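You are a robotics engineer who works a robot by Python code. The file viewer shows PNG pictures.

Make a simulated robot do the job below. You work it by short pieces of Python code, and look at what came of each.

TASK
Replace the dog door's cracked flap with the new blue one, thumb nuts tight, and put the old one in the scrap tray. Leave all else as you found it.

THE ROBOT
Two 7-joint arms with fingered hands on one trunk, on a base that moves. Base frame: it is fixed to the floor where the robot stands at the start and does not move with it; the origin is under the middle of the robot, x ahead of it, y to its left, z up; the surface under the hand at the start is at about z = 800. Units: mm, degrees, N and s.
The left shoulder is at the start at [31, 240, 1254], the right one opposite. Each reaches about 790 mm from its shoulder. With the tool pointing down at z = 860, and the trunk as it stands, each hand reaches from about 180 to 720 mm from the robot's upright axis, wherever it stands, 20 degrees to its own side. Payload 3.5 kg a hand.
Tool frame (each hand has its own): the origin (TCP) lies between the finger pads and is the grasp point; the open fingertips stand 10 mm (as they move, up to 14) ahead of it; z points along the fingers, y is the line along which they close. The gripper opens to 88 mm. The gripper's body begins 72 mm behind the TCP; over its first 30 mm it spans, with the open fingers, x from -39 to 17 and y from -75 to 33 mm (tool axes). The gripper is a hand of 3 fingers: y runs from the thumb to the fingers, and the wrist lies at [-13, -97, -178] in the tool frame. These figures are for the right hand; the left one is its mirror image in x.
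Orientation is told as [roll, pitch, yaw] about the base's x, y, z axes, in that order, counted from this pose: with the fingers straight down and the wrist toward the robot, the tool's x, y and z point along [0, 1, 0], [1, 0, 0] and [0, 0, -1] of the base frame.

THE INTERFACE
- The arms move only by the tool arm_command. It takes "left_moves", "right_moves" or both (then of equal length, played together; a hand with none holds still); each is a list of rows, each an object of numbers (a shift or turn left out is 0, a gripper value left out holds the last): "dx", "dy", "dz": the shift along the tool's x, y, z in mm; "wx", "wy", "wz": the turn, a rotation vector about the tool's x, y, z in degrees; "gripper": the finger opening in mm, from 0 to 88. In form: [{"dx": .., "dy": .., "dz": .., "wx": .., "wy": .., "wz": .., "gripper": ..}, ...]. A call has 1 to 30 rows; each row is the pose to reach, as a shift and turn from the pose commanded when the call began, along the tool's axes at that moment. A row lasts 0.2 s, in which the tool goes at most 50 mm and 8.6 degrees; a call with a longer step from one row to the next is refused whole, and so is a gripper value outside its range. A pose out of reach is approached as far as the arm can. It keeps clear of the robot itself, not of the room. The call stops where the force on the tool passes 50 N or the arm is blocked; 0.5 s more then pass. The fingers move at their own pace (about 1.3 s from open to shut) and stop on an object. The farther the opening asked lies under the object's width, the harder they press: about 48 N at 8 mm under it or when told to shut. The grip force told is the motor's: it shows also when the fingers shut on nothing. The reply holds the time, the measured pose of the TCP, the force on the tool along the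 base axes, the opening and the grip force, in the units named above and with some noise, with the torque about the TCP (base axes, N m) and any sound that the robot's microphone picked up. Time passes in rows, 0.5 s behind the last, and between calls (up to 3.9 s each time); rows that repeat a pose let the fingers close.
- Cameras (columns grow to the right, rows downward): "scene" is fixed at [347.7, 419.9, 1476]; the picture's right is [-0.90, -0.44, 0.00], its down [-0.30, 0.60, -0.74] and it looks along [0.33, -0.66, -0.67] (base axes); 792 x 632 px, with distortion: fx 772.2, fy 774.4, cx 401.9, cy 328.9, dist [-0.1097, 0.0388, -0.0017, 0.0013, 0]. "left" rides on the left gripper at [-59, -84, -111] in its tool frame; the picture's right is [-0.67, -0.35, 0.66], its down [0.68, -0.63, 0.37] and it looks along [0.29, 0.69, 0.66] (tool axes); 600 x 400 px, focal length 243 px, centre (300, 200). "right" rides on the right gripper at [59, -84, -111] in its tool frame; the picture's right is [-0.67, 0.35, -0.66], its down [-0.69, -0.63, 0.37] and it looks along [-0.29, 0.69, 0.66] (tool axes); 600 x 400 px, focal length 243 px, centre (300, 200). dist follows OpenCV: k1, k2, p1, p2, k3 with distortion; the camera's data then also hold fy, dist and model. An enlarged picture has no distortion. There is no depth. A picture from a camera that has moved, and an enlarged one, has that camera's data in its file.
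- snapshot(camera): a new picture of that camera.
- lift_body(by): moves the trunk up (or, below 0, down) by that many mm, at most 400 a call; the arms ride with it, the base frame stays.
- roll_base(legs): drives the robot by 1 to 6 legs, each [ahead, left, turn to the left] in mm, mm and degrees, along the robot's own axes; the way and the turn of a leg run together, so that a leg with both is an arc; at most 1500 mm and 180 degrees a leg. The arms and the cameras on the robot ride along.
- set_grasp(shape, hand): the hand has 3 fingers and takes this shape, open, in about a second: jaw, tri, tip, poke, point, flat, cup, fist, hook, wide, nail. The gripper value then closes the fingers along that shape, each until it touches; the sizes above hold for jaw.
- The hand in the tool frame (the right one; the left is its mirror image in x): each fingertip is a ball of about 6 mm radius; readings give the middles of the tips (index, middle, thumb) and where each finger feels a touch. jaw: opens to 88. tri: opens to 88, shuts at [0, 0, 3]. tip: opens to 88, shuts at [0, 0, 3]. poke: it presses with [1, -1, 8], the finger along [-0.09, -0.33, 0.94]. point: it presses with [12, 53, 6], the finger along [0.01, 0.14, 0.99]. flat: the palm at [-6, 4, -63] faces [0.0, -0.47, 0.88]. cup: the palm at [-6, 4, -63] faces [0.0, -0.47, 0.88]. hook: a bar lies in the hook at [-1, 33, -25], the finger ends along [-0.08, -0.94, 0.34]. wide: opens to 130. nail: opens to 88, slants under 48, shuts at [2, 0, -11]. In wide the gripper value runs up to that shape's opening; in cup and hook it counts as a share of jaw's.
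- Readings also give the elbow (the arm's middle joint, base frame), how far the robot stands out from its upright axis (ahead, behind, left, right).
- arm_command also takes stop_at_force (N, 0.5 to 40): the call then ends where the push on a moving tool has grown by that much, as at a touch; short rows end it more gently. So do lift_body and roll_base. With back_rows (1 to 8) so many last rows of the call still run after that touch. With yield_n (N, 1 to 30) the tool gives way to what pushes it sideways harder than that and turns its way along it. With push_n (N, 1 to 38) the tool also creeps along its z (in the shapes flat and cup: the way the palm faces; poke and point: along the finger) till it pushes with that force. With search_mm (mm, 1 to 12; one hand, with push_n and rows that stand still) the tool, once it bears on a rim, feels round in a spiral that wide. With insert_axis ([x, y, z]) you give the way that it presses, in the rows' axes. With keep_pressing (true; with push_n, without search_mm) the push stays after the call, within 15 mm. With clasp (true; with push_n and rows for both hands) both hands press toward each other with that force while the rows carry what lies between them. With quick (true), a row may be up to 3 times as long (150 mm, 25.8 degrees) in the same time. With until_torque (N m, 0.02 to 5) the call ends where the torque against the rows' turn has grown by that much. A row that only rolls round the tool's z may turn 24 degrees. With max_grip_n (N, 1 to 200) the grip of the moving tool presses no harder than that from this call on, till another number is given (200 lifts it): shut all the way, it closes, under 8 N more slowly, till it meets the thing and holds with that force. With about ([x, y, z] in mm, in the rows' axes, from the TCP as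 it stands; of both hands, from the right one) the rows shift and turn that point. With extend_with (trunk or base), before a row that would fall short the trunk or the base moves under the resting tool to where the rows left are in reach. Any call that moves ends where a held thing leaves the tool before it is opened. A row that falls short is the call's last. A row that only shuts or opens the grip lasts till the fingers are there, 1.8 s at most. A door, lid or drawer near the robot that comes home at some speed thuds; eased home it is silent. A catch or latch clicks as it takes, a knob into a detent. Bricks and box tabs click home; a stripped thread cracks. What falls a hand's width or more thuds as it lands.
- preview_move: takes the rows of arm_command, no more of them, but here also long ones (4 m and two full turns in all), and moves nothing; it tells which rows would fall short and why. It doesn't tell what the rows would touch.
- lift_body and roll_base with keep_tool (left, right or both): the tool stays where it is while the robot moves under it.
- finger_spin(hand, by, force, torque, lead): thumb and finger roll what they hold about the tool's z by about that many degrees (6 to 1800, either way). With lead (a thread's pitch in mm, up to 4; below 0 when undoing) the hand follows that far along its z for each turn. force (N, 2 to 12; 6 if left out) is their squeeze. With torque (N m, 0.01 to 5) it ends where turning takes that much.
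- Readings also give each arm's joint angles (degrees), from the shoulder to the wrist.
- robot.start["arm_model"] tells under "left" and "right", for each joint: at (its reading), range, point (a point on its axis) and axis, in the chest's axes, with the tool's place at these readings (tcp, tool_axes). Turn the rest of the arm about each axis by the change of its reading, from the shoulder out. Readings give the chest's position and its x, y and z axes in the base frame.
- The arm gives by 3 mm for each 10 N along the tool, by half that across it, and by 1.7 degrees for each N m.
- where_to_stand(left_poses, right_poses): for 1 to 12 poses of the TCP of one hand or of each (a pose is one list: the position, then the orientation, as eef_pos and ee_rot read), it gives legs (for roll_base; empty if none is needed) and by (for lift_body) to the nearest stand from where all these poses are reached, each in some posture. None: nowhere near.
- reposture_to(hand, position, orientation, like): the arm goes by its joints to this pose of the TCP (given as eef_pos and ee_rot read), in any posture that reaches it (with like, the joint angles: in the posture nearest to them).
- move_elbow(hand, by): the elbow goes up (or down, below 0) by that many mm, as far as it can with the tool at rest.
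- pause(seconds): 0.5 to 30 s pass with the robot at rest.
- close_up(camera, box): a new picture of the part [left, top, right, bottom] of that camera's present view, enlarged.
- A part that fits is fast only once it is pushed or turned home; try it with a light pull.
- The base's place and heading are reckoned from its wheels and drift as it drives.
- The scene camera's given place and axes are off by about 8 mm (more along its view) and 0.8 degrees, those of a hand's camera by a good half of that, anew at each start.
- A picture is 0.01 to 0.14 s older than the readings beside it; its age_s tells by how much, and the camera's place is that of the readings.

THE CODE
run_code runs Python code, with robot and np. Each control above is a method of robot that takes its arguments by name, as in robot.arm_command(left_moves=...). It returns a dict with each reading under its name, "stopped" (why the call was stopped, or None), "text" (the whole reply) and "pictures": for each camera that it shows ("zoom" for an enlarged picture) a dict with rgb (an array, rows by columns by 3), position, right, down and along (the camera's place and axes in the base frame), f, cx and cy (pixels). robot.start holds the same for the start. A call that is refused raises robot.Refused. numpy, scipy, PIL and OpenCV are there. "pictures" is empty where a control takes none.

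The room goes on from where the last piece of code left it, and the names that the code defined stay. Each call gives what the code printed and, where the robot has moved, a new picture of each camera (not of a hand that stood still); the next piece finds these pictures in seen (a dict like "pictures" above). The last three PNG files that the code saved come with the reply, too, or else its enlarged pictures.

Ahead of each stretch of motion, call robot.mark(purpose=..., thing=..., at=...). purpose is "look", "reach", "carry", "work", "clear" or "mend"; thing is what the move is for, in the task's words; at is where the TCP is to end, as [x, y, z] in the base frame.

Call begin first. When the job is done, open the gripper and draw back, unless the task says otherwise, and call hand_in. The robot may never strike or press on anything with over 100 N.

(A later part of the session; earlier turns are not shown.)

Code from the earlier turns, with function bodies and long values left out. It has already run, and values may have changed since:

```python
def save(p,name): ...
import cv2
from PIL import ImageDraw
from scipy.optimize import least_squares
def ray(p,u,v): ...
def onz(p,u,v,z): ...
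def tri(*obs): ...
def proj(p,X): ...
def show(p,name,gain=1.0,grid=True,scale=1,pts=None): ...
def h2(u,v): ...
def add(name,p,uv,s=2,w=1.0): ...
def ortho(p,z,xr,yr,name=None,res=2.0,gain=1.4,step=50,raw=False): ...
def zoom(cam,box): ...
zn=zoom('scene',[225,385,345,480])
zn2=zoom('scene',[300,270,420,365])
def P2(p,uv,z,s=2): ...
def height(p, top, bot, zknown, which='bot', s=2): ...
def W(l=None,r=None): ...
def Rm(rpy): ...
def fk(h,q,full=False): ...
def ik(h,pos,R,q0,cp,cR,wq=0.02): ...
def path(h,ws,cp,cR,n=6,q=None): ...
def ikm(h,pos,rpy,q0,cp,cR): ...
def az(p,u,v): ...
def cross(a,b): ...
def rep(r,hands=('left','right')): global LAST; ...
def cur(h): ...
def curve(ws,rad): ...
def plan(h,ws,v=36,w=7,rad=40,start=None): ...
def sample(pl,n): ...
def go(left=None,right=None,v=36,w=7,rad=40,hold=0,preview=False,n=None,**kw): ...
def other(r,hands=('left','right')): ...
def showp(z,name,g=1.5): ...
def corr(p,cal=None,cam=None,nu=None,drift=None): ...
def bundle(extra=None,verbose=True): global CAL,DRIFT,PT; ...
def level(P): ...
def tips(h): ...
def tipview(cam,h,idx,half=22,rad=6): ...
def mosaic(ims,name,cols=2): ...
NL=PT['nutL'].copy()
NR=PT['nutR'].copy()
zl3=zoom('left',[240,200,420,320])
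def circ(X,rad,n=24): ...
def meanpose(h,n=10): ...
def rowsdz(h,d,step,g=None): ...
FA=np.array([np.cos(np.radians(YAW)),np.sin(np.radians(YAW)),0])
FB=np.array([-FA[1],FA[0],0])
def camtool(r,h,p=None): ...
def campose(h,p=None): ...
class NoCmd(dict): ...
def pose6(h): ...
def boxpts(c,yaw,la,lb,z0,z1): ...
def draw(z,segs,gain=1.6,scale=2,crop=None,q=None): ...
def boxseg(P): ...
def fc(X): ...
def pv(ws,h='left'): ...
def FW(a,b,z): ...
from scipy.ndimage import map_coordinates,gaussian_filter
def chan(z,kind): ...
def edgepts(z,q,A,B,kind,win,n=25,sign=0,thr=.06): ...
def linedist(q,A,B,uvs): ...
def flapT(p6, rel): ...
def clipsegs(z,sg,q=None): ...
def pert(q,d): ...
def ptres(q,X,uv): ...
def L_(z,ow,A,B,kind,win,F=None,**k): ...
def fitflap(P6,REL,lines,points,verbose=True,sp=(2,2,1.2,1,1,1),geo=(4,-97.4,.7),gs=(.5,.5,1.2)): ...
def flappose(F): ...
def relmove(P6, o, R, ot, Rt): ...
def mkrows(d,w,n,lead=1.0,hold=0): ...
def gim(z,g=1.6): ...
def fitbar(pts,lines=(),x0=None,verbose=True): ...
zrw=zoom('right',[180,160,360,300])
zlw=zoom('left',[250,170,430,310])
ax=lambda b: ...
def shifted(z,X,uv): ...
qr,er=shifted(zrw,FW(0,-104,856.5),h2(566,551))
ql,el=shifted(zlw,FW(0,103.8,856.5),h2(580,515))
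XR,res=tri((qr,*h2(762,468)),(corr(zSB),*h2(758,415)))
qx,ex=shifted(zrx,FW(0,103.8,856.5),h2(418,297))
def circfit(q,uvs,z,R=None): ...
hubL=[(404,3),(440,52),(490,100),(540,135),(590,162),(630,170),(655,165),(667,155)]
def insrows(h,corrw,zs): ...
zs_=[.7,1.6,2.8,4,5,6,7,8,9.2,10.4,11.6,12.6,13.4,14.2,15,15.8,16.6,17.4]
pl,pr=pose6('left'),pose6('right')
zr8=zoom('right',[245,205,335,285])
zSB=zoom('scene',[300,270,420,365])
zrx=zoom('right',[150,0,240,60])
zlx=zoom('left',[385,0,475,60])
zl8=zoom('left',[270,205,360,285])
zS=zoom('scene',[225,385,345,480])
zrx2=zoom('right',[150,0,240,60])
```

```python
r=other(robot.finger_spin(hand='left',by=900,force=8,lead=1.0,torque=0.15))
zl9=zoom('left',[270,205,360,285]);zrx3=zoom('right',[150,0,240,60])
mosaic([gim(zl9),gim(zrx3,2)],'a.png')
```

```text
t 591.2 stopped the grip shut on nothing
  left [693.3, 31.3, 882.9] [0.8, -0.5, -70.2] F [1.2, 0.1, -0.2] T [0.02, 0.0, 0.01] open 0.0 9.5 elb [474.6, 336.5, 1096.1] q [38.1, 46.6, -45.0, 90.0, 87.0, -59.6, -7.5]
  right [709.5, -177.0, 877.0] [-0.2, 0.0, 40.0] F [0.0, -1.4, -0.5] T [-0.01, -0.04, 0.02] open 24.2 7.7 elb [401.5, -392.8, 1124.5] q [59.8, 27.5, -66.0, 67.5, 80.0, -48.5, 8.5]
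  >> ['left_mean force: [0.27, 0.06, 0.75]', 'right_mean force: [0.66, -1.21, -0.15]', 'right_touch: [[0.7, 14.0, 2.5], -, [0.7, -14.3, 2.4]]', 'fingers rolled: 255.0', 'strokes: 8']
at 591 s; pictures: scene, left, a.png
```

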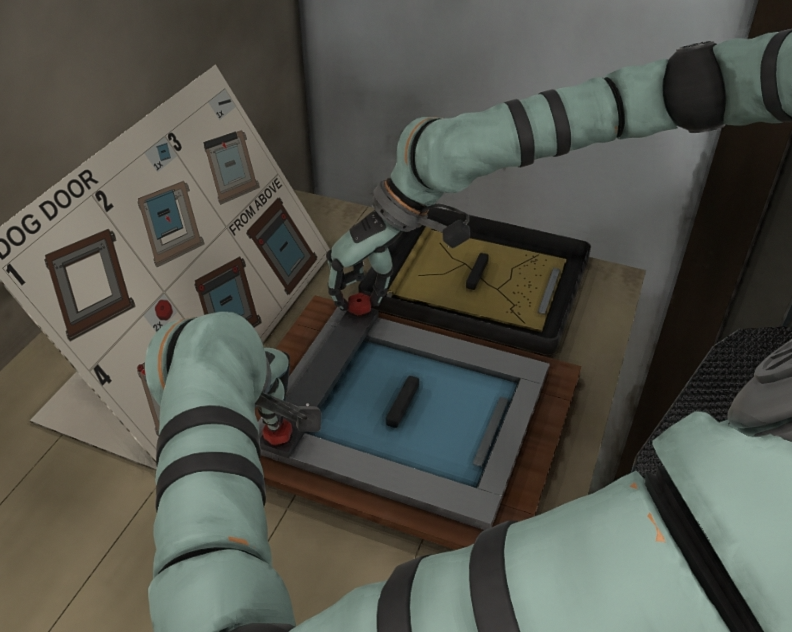

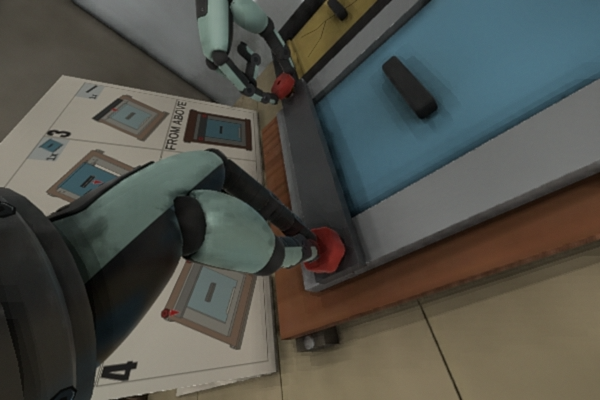

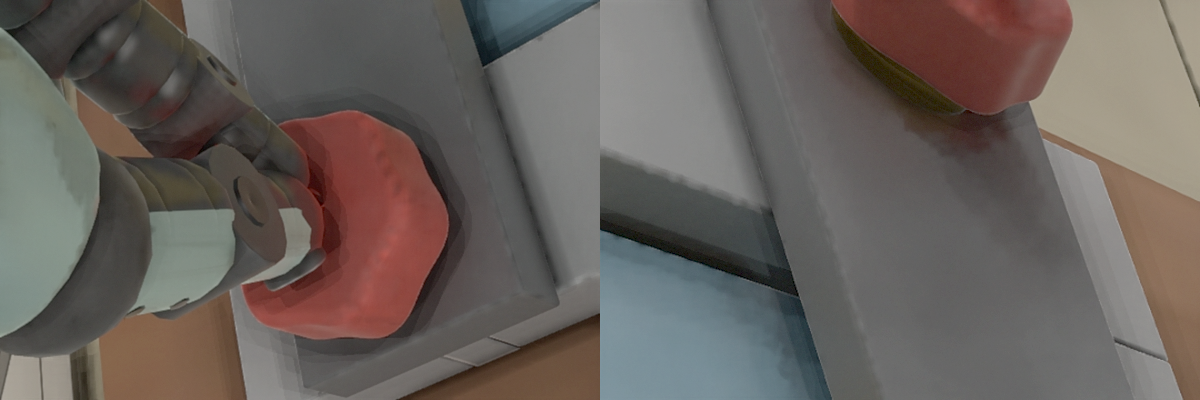

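```python
print(r['text'])
zS=zoom('scene',[225,385,345,480]);zrx4=zoom('right',[150,0,240,60])
mosaic([gim(zS,1.7),gim(zn,1.7)],'a.png')
zlo=zoom('left',[280,205,370,295])
mosaic([ortho(zlo,873.5,(NL[0]-25,NL[0]+25),(NL[1]-25,NL[1]+25),res=12,step=10),ortho(zS,873.5,(NL[0]-25,NL[0]+25),(NL[1]-25,NL[1]+25),res=12,step=10)],'b.png')
```

```text
time_s: 591.2
left_eef_pos: [693.3, 31.3, 882.9]
left_ee_rot: [0.8, -0.5, -70.2]
left_ft_force: [1.2, 0.1, -0.2]
left_mean force: [0.27, 0.06, 0.75]
left_wrist_torque: [0.02, 0.0, 0.01]
left_opening: 0.0
left_gripper_force: 9.5
left_shape: tip
left_fingertips: [[-0.7, 4.6, 3.3], [7.1, -3.0, -45.7], [0.6, -1.5, 1.9]]
left_joint angles: [38.1, 46.6, -45.0, 90.0, 87.0, -59.6, -7.5]
left_elbow: [474.6, 336.5, 1096.1]
right_eef_pos: [709.5, -177.0, 877.0]
right_ee_rot: [-0.2, 0.0, 40.0]
right_ft_force: [0.0, -1.4, -0.5]
right_mean force: [0.66, -1.21, -0.15]
right_wrist_torque: [-0.01, -0.04, 0.02]
right_opening: 24.2
right_gripper_force: 7.7
right_shape: tip
right_fingertips: [[-0.6, 18.6, 2.8], [-7.6, -1.9, -48.7], [1.4, -18.6, 1.0]]
right_touch: [[0.7, 14.0, 2.5], -, [0.7, -14.3, 2.4]]
right_joint angles: [59.8, 27.5, -66.0, 67.5, 80.0, -48.5, 8.5]
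right_elbow: [401.5, -392.8, 1124.5]
trunk travel left (down, up): [-330.0, 125.0]
robot x, y, heading: [173.4, -35.6, -12.4]
stands out: [590.0, 257.0, 501.0, 376.0]
chest position: [162.1, -27.7, 1254.3]
chest axes: [[0.9756, -0.2145, -0.0461], [0.2147, 0.9767, -0.0004], [0.0451, -0.0095, 0.9989]]
fingers rolled: 255.0
strokes: 8
stopped: the grip shut on nothing
at 591 s; pictures: a.png, b.png
```

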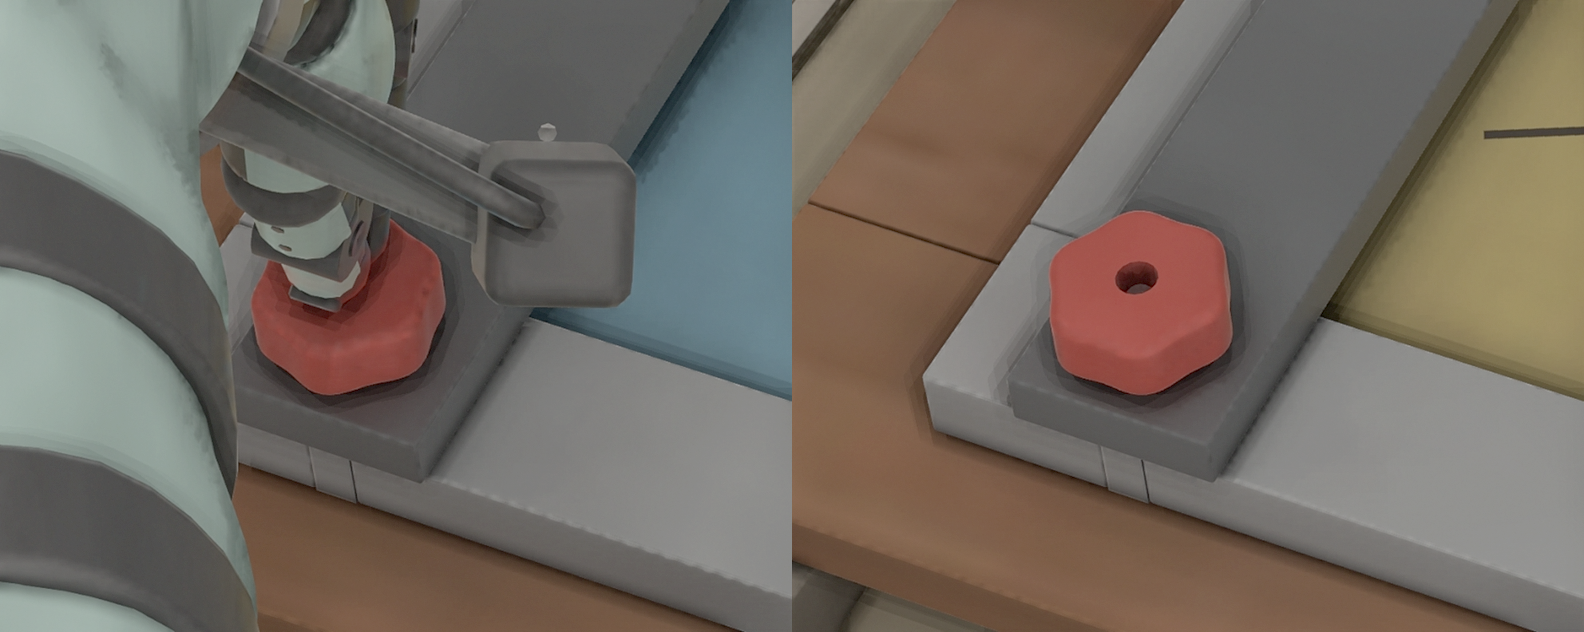

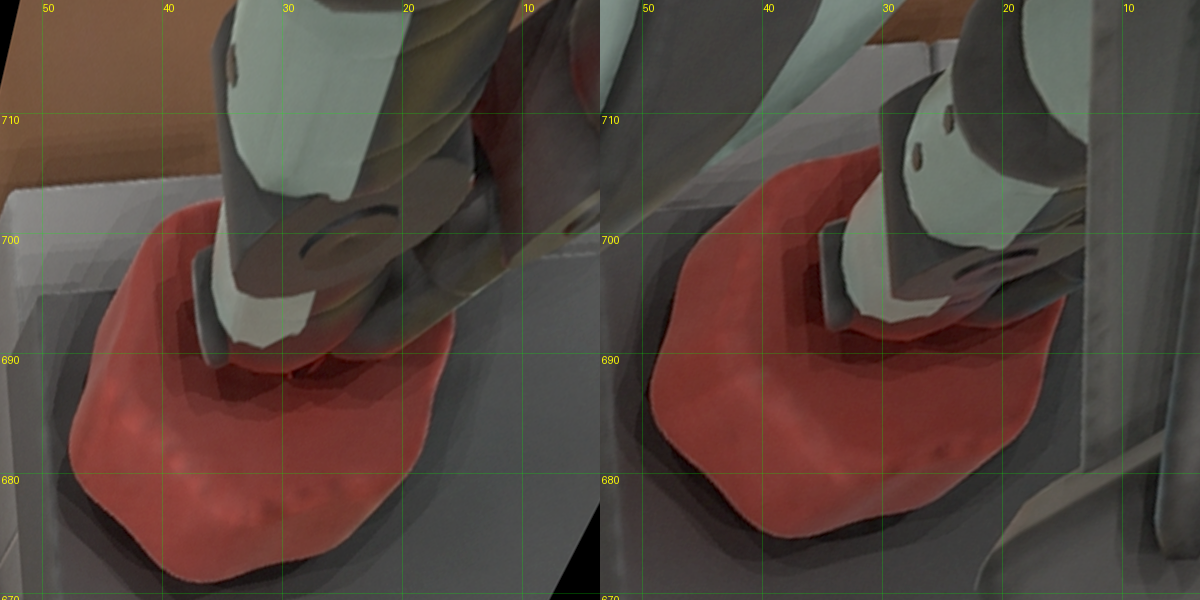

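```python
robot.mark(purpose='mend',thing='left thumb nut',at=[694.5,28.6,870.8])
p=pose6('left')
r=go(left=[[NL[0],NL[1],885,0,0,-55,44],[NL[0],NL[1],883,0,0,-42,44],[NL[0],NL[1],870.6,0,0,-39,44]],v=6,w=5,rad=3,max_grip_n=16)
print(pose6('left'))
robot.mark(purpose='work',thing='left thumb nut',at=[694.5,28.6,870.8])
r=other(robot.arm_command(left_moves=[{'gripper':14}]*5,max_grip_n=16),('left',));print(r['left_fingertips'])
zA=zoom('left',[270,205,360,285]);zAx=zoom('right',[150,0,240,60]);mosaic([gim(zA),gim(zAx,2)],'a.png')
```

```text
t 593.6 stopped None
  left [695.1, 29.0, 871.0] [0.0, 0.2, -38.9] F [-0.4, -0.1, 0.8] T [0.02, 0.01, 0.03] open 43.8 0.0 elb [454.0, 330.0, 1068.4] q [32.7, 42.6, -43.1, 97.5, 55.5, -65.3, 40.7]
  >> ['right_touch: [[0.8, 14.7, 3.7], -, [0.7, -13.6, 2.3]]', "left joints allow a turn about the tool's z of: [130.0, -130.0]"]
[695.61  28.58 871.42   0.04   0.16 -38.87]
t 595.5 stopped None
  left [694.9, 29.4, 871.0] [0.1, 0.2, -38.9] F [-0.7, 2.0, -0.1] T [0.0, -0.03, 0.04] open 24.8 7.6 elb [454.0, 330.0, 1068.4] q [32.7, 42.6, -43.1, 97.5, 55.5, -65.3, 40.7]
  >> ['left_mean force: [-0.82, 1.13, 0.1]', 'left_touch: [[-0.9, 12.9, 3.0], -, [0.4, -15.4, 2.4]]', 'right_mean force: [1.1, -1.16, -0.25]', 'right_touch: [[0.7, 14.1, 2.4], -, [1.0, -14.3, 2.9]]', "left joints allow a turn about the tool's z of: [130.0, -130.0]"]
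[[0.0, 15.9, 2.7], [7.4, -1.9, -48.9], [-1.1, -20.6, 2.3]]
at 596 s; pictures: scene, left, a.png
```

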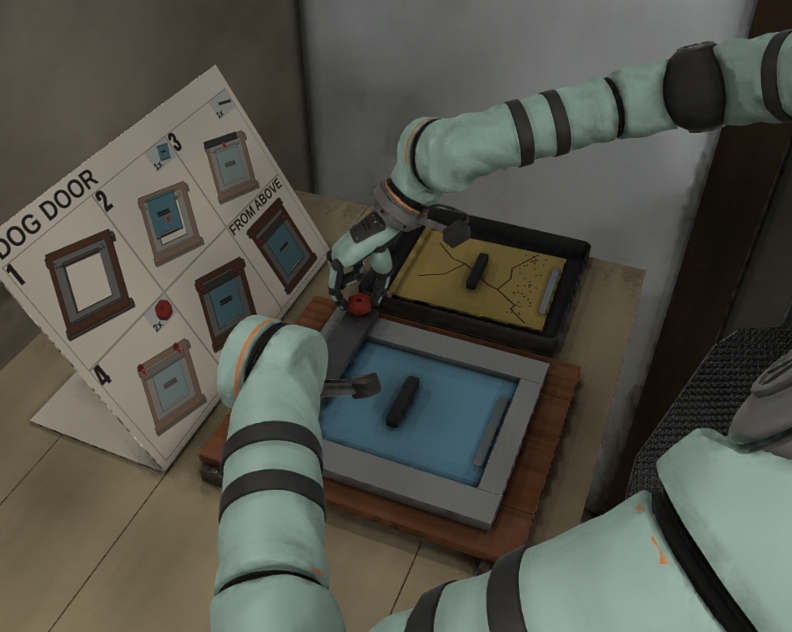

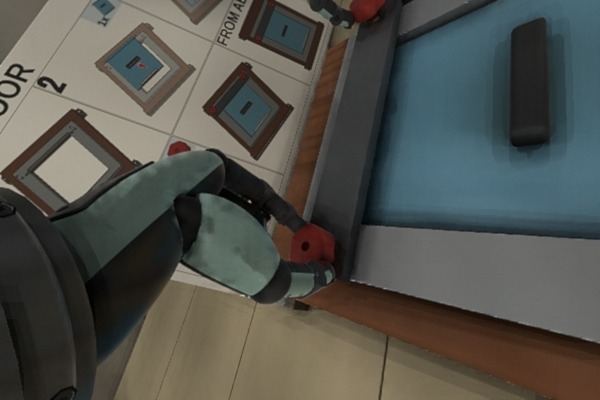

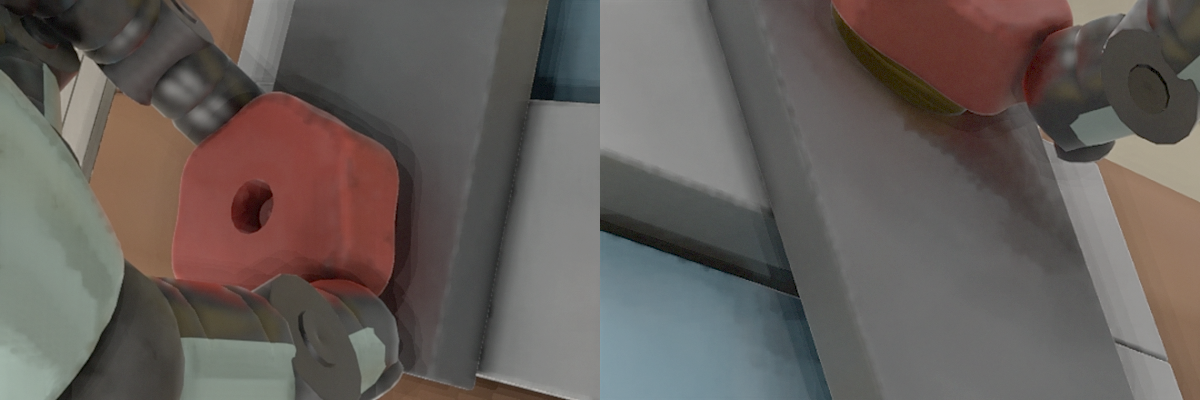

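```python
rows=[{'wz':2.5*k,'gripper':10} for k in range(1,21)]
r=other(robot.arm_command(left_moves=rows,until_torque=0.3,max_grip_n=16,about=[0,-1.2,0]),('left',));print(r['left_fingertips'])
zB=zoom('left',[270,205,360,285]);zBx=zoom('right',[150,0,240,60]);mosaic([gim(zA),gim(zAx,2),gim(zB),gim(zBx,2)],'a.png')
```

```text
t 601.2 stopped None
  left [696.9, 28.7, 870.9] [-0.3, -0.3, -88.7] F [6.1, -0.6, 1.3] T [-0.02, 0.02, 0.16] open 22.7 15.9 elb [489.3, 314.0, 1096.6] q [42.5, 43.0, -46.3, 77.8, 106.2, -68.0, -34.2]
  >> ['left_touch: [[-2.8, 11.5, 2.4], -, [4.2, -13.5, 1.7]]', 'right_touch: [[0.7, 14.4, 2.4], -, [0.8, -14.3, 2.1]]', "left joints allow a turn about the tool's z of: [80.0, -180.0]"]
[[-1.5, 14.6, 3.5], [7.4, -1.9, -48.9], [5.8, -17.7, 0.8]]
at 601 s; pictures: scene, left, a.png
```

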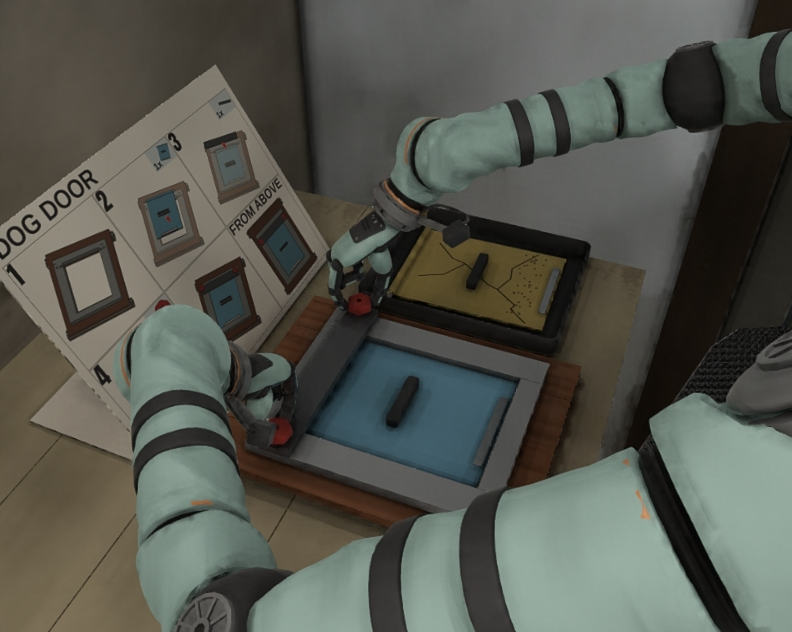

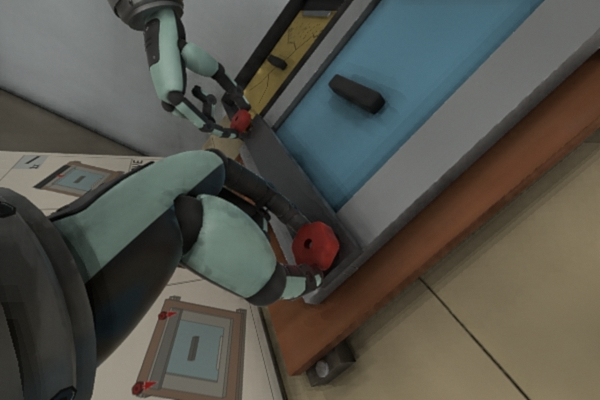

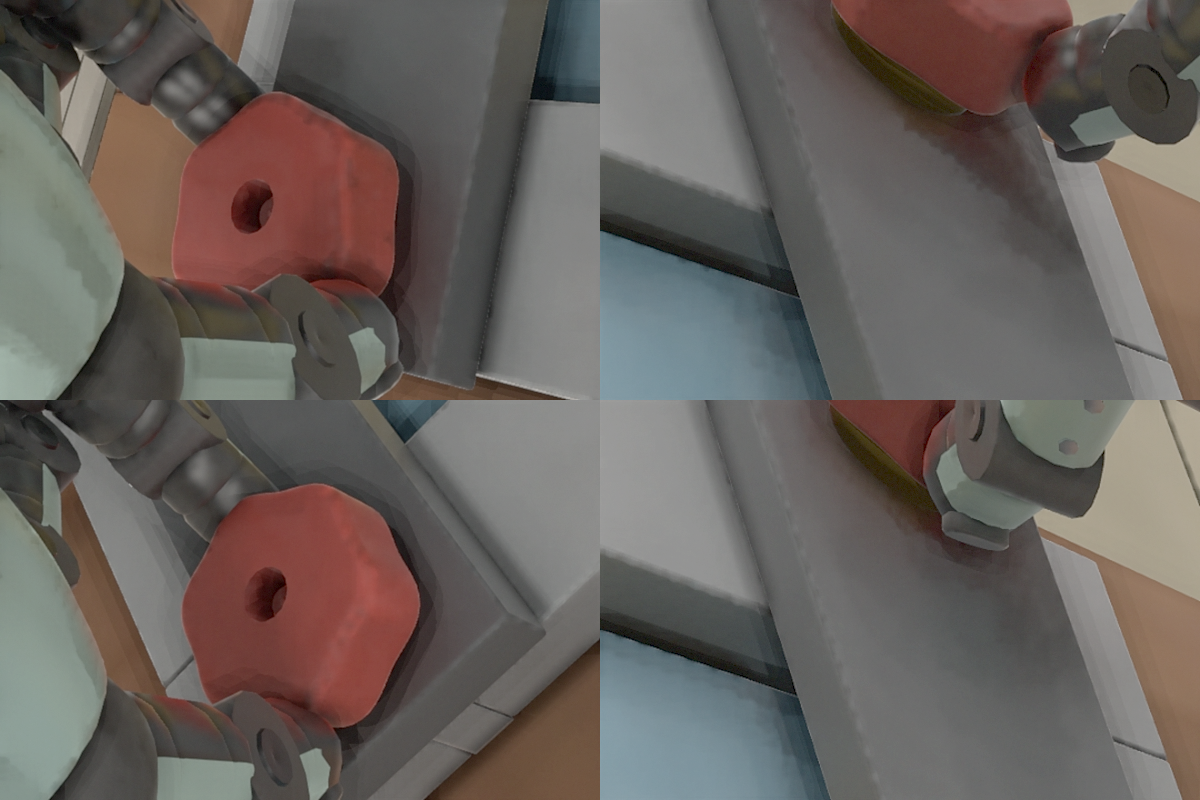

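```python
def nutview(z,holeuv,ztop,name=None):
    q=corr(z);c=onz(q,*holeuv,ztop)
    im=ortho(z,ztop-.6,(c[0]-22,c[0]+22),(c[1]-22,c[1]+22),res=12,step=1000,gain=1.8);d=ImageDraw.Draw(im)
    for a in range(0,360,10):
        u=np.array([-np.sin(np.radians(a)),-np.cos(np.radians(a))]);d.line([tuple(264+u*190),tuple(264+u*(215 if a%30==0 else 200))],fill=(0,255,0))
        if a%30==0: d.text(tuple(258+u*232),str(a if a<=180 else a-360),fill=(255,255,0))
    return im
mosaic([nutview(zA,(252,206),874),nutview(zB,(266.5,193),874),nutview(zl3,h2(428,310),874)],'a.png',3)
```

```text
at 601 s; pictures: a.png
```

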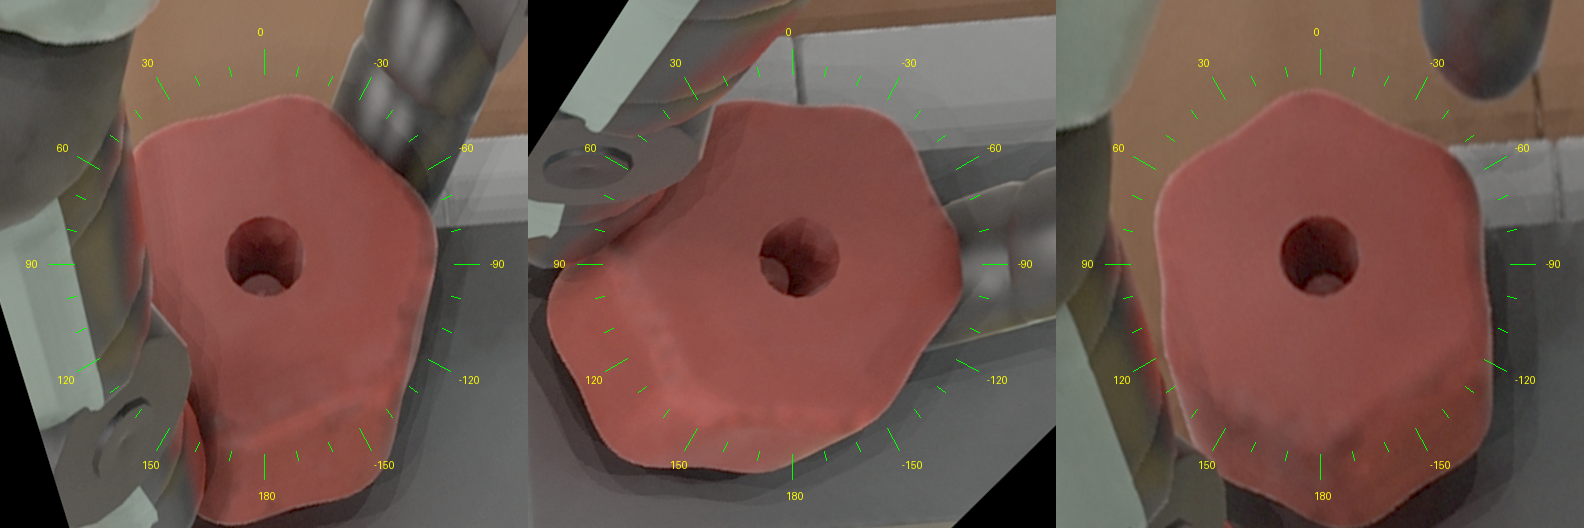

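```python
r=other(robot.arm_command(left_moves=[{'gripper':46}],max_grip_n=16),())
r=go(left=[[NL[0],NL[1],870.5,0,0,-1,46]],w=8.2)
def holefit(z,c0,rx,ry):
    # centre of the hole's outline at the nut's top, sub-pixel
    a=gaussian_filter(z['rgb'][...,0].astype(float),.7);P=[]
    for t in np.linspace(0,2*np.pi,120,endpoint=False):
        d=np.array([rx*np.cos(t),ry*np.sin(t)]);s=np.linspace(.7,1.3,61)
        pr=map_coordinates(a,(np.array(c0)+s[:,None]*d).T[::-1],order=1);g=np.gradient(pr);j=g.argmax()
        w=np.clip(g-.5*g[j],0,None)*(np.abs(np.arange(61)-j)<9);P.append(np.array(c0)+(w@s/w.sum())*d)
    P=np.array(P)
    def f(x):
        c,s=np.cos(x[4]),np.sin(x[4]);D=(P-x[:2])@np.array([[c,-s],[s,c]]);return (np.hypot(D[:,0]/x[2],D[:,1]/x[3])-1)*rx
    s=least_squares(f,[*c0,rx,ry,0],loss='soft_l1',f_scale=.3);return s.x,np.median(np.abs(s.fun))
print('orig L',holefit(zn,(344.3,277.5),21.5,16.5));print('orig R',holefit(zn2,(392,219.5),18,12))
zS=zoom('scene',[225,385,345,480]);mosaic([gim(zS,1.7),gim(zn,1.7)],'a.png')
```

```text
t 603.1 stopped None
  >> ['left_mean force: [1.56, 0.0, -0.07]', 'right_mean force: [0.51, -0.68, -0.12]', 'right_touch: [[1.1, 14.0, 2.9], -, [-0.4, -15.8, 2.3]]', "left joints allow a turn about the tool's z of: [80.0, -180.0]"]
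t 606.0 stopped None
  left [693.3, 27.5, 868.8] [0.3, -0.1, -1.3] F [0.4, 0.8, 0.2] T [0.01, 0.03, 0.0] open 45.2 0.0 elb [429.5, 278.7, 1023.5] q [28.5, 29.3, -37.8, 99.6, 36.9, -95.6, 86.7]
  >> ['right_touch: [[0.4, 13.6, 2.9], -, [-0.4, -14.5, 2.7]]', "left joints allow a turn about the tool's z of: [170.0, -90.0]"]
orig L (array([344.15, 277.39,  21.53,  16.2 ,  -0.21]), np.float64(0.08317252747279863))
orig R (array([391.72, 219.69,  18.07,  11.92,  -0.05]), np.float64(0.07770096990821118))
at 606 s; pictures: scene, left, a.png
```

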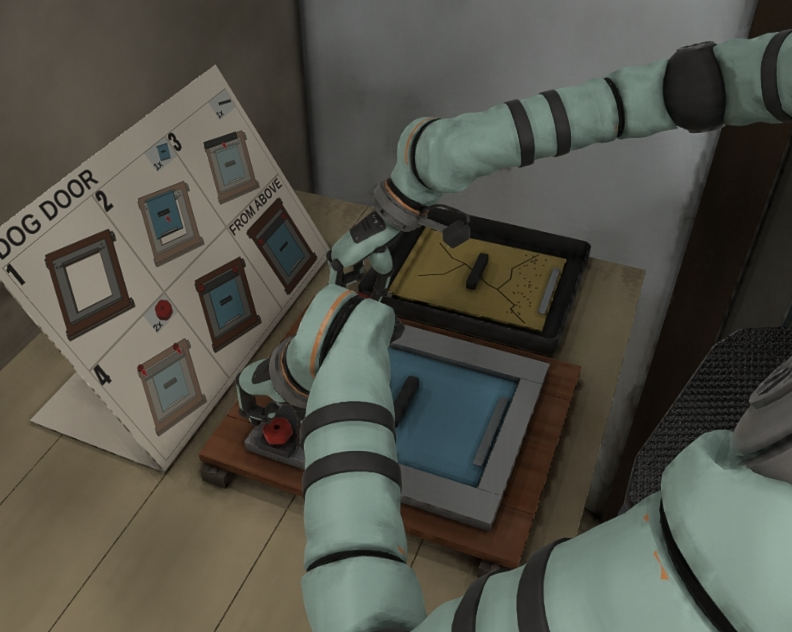

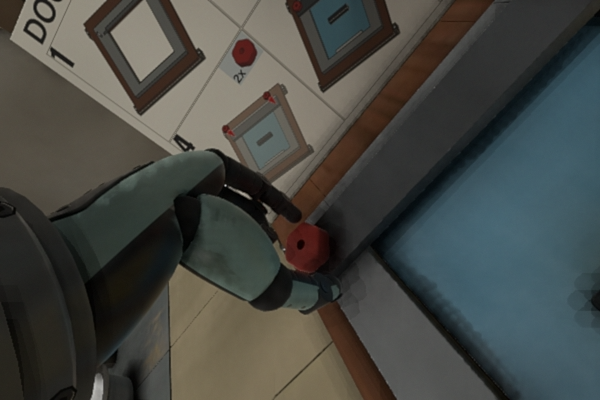

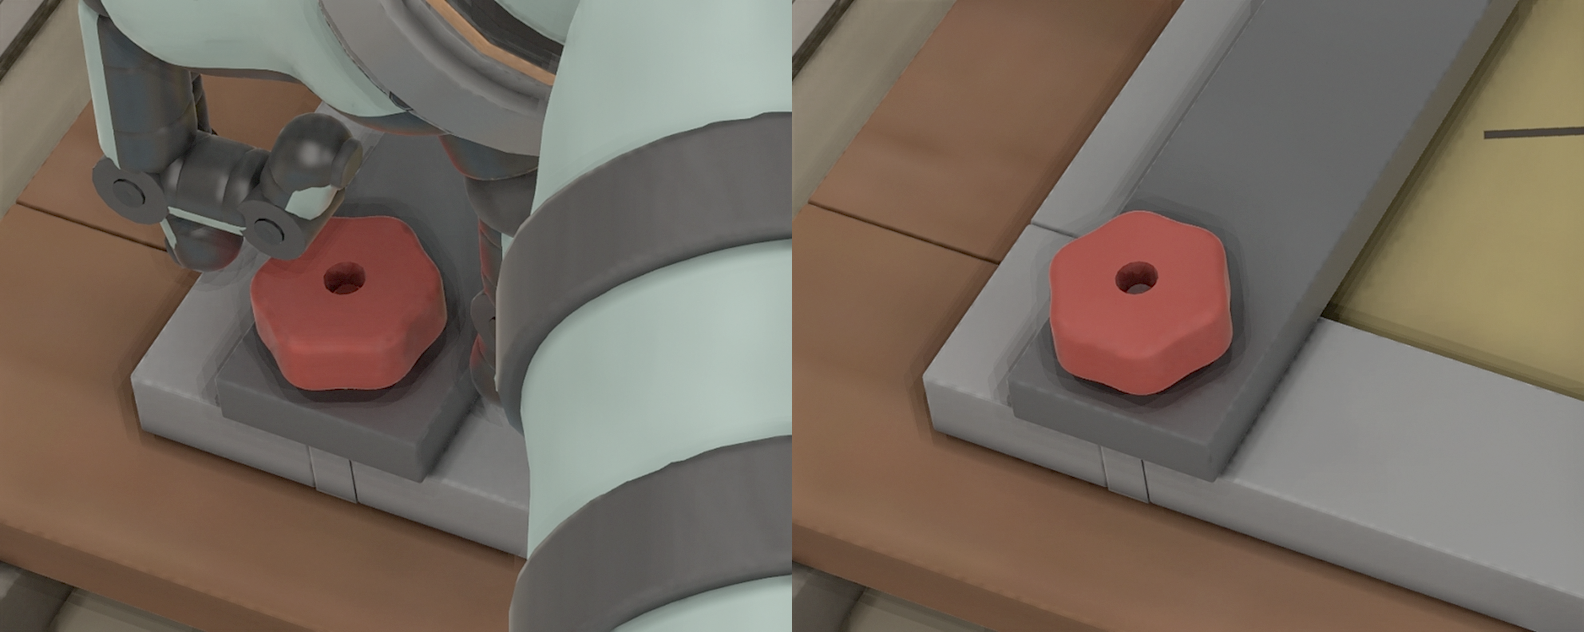

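```python
def nutdrop(box,c0,rx,ry,ref,n=4):
    A=np.array([holefit(zoom('scene',box),c0,rx,ry)[0] for i in range(n)]);print(A.round(2))
    dv=A[:,1].mean()-ref;print('lower than found by %.3f mm = %.0f deg'%(dv/4.17,dv/4.17*360))
nutdrop([225,385,345,480],(344.2,277.6),21.5,16.3,277.39)
# check that the picture itself has not shifted
def shiftpx(a,b,box):
    x0,y0,x1,y1=box;A=a['rgb'][y0:y1,x0:x1].mean(2).astype('float32');B=b['rgb'][y0:y1,x0:x1].mean(2).astype('float32')
    w=np.eye(2,3,dtype='float32');cv2.findTransformECC(A,B,w,cv2.MOTION_TRANSLATION,(3,100,1e-6),None,3);return w[:,2]
print(shiftpx(zn,zS,(100,340,200,470)),shiftpx(zn,zS,(290,455,380,520)))
```

```text
[[344.16 277.84  21.36  16.21  -0.21]
 [344.16 277.84  21.37  16.19  -0.2 ]
 [344.15 277.84  21.36  16.2   -0.2 ]
 [344.16 277.84  21.36  16.2   -0.2 ]]
lower than found by 0.109 mm = 39 deg
[-0.27  0.45] [0.02 0.16]
at 606 s; pictures: 341_zoom.png, 342_zoom.png, 343_zoom.png
```

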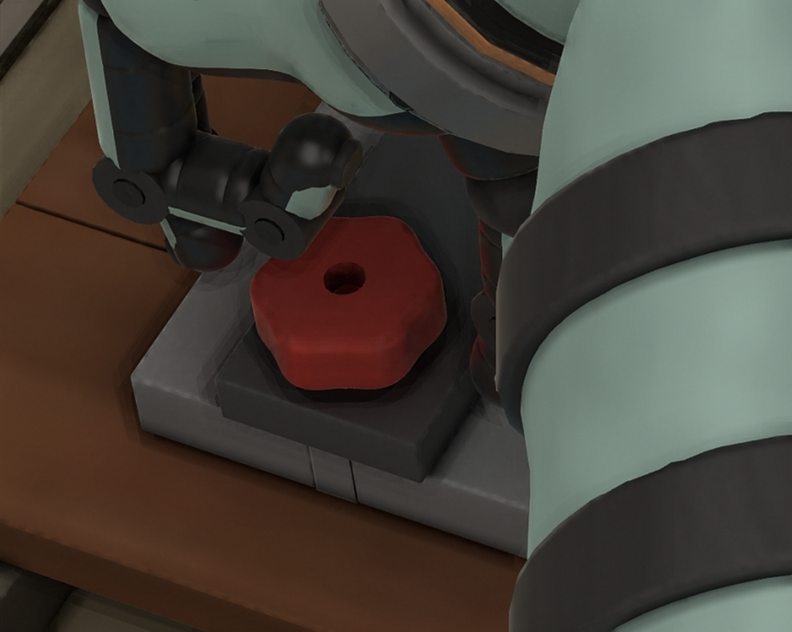

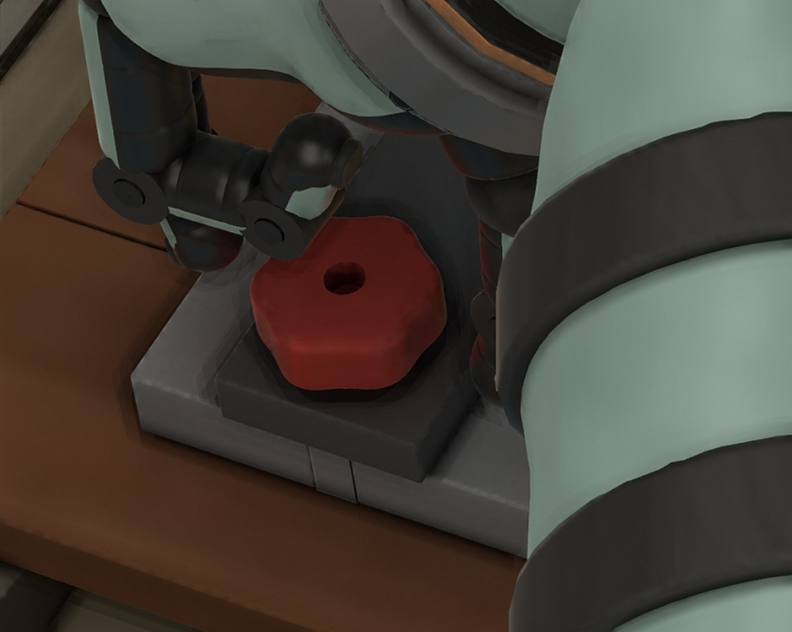

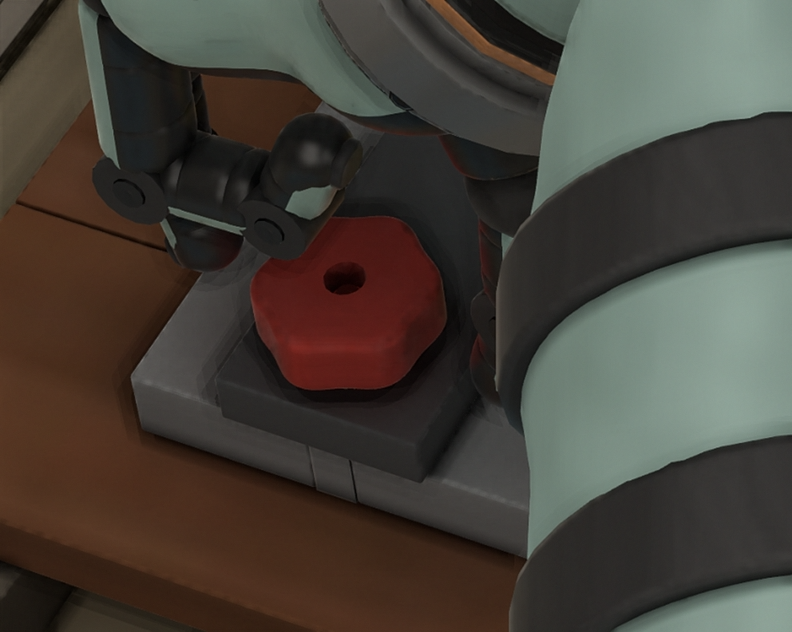

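```python
p=pose6('left');d=Rm(p[3:]).T@(np.array([NL[0]+.6,NL[1],870])-p[:3]);print(p,d)
r=other(robot.arm_command(left_moves=[{'dx':float(d[0]),'dy':float(d[1]),'dz':float(d[2]),'gripper':8}]*7,max_grip_n=26),('left',));print(r['left_fingertips'])
zA=zoom('left',[270,205,360,285])
rows=[{'wz':2.0*k} for k in range(1,21)]
r=other(robot.arm_command(left_moves=rows,until_torque=0.3,max_grip_n=26,about=[0,-.6,0]),('left',));print(r['left_fingertips'])
zB=zoom('left',[270,205,360,285]);mosaic([gim(zA),gim(zB)],'a.png')
```

```text
[693.78  27.45 869.22   0.35  -0.08  -1.29] [ 1.15  1.26 -0.77]
t 607.4 stopped None
  left [695.9, 29.8, 870.3] [0.4, -0.1, -1.3] F [-1.0, 1.6, 0.0] T [0.04, -0.04, 0.08] open 20.7 25.8 elb [430.9, 277.1, 1023.1] q [28.6, 29.4, -37.8, 99.4, 36.8, -95.5, 86.5]
  >> ['left_mean force: [-0.28, 0.42, 0.15]', 'left_touch: [[-1.0, 13.5, 2.7], -, [0.3, -15.7, 2.1]]', 'right_mean force: [0.99, -0.1, -0.57]', 'right_touch: [[1.0, 14.4, 2.7], -, [-0.4, -14.2, 1.4]]', "left joints allow a turn about the tool's z of: [170.0, -90.0]"]
[[-0.8, 16.1, 3.6], [6.7, -2.6, -45.9], [-0.9, -18.4, 1.9]]
t 612.5 stopped None
  left [695.1, 29.3, 869.7] [0.1, 0.1, -40.5] F [-0.8, -2.4, -0.2] T [-0.04, -0.05, 0.31] open 19.7 26.1 elb [457.0, 333.0, 1074.0] q [33.9, 44.1, -45.4, 97.3, 56.4, -62.8, 39.6]
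  >> ['left_touch: [[0.5, 11.9, 3.1], -, [-0.8, -14.6, 2.2]]', 'right_touch: [[-0.2, 14.1, 2.4], -, [0.3, -14.5, 2.3]]', "left joints allow a turn about the tool's z of: [130.0, -130.0]"]
[[-0.8, 16.1, 3.6], [6.6, -2.0, -48.7], [-1.6, -19.1, 1.7]]
at 613 s; pictures: scene, left, a.png
```

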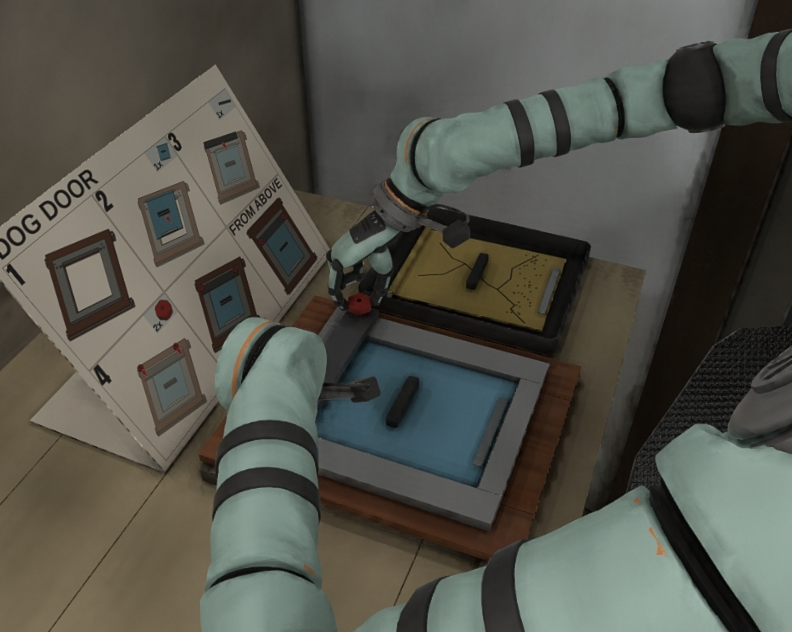

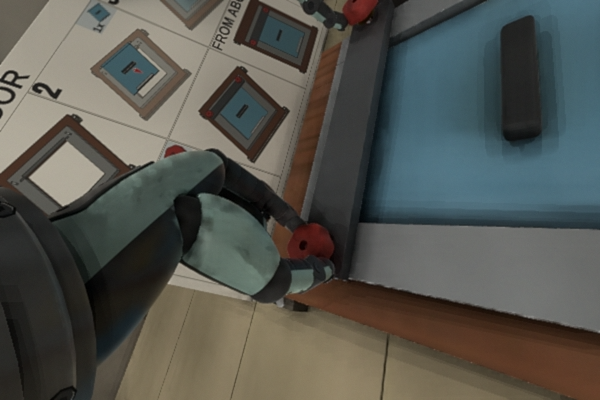

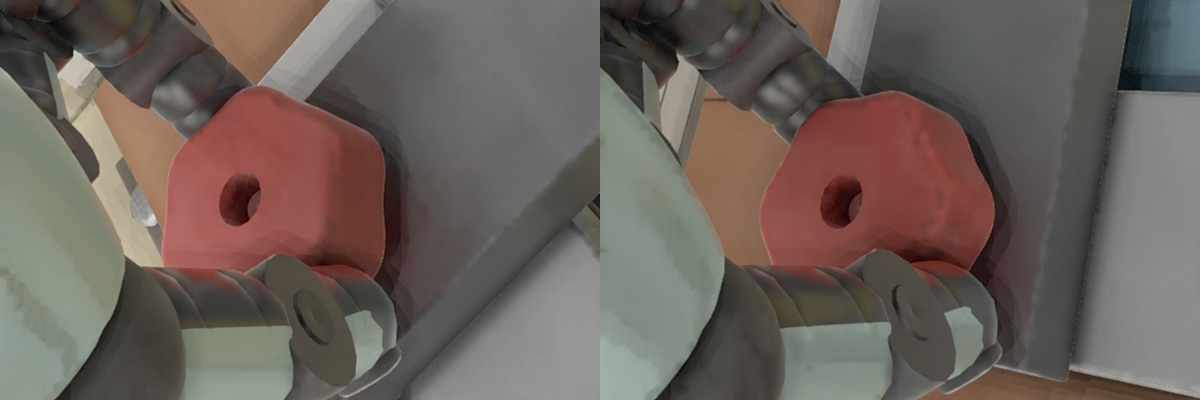

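```python
mosaic([nutview(zA,(240,199),874),nutview(zB,(241,202),874)],'a.png',2)
```

```text
at 613 s; pictures: a.png
```

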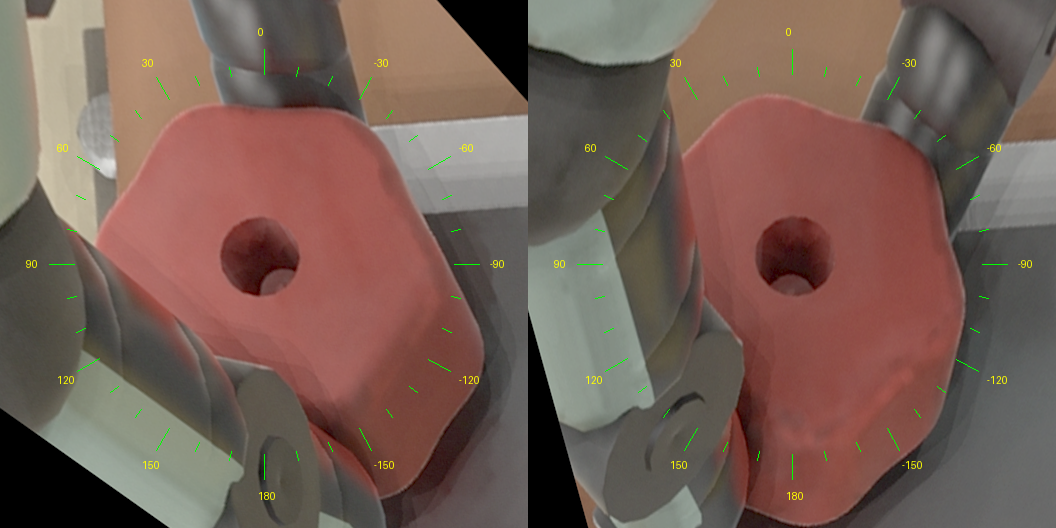

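```python
robot.mark(purpose='clear',thing='left thumb nut',at=[540,200,960])
r=other(robot.arm_command(left_moves=[{'gripper':48}],max_grip_n=26),())
p=pose6('left')
r=go(left=[[p[0],p[1],915,-38,60],[540,200,960,-20,80]],rad=30,v=32)
nutdrop([225,385,345,480],(344.2,277.9),21.5,16.3,277.39,1)
print(pose6('right'));nutdrop([300,270,420,365],(391.2,203.5),18,12,219.69,1)
robot.mark(purpose='work',thing='right thumb nut',at=[709.9,-178.4,871])
r=other(robot.finger_spin(hand='right',by=1100,force=8,lead=1.0),('right',))
zSB=zoom('scene',[300,270,420,365]);show(zSB,'c.png',1.7,scale=2,pts=proj(corr(zSB),[NR+[0,0,k] for k in (0,2,4,6)]))
```

```text
t 614.0 stopped None
  >> ['left_mean force: [-0.03, -0.81, -0.03]', 'right_mean force: [0.98, 0.5, -0.5]', 'right_touch: [[0.6, 13.6, 2.7], -, [-0.1, -15.3, 2.5]]', "left joints allow a turn about the tool's z of: [130.0, -130.0]"]
t 616.5 stopped None
  left [542.4, 198.3, 960.6] [0.4, 0.0, -20.4] F [0.5, -0.3, 0.0] T [0.02, 0.01, -0.01] open 79.7 0.1 elb [321.3, 491.0, 1210.6] q [-6.4, 84.0, -19.5, 143.2, 49.2, -65.5, 77.3]
  >> ['right_touch: [[-0.4, 14.5, 3.1], -, [-0.5, -15.3, 2.6]]', "left joints allow a turn about the tool's z of: [30.0, 0.0]"]
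[[344.22 277.84  21.57  16.16  -0.21]]
lower than found by 0.108 mm = 39 deg
[ 709.41 -176.87  875.87   -0.15   -0.01   39.97]
[[390.97 203.14  18.21  11.95  -0.05]]
lower than found by -3.968 mm = -1429 deg
t 671.9 stopped None
  right [708.7, -176.2, 873.6] [-0.2, 0.0, 40.0] F [0.4, 0.8, -0.2] T [0.0, 0.01, -0.04] open 33.3 0.1 elb [401.8, -392.9, 1121.7] q [59.6, 27.0, -65.9, 66.5, 80.2, -48.0, 7.6]
  >> ['fingers rolled: 1098.0', 'strokes: 28']
at 672 s; pictures: scene, right, left, c.png
```

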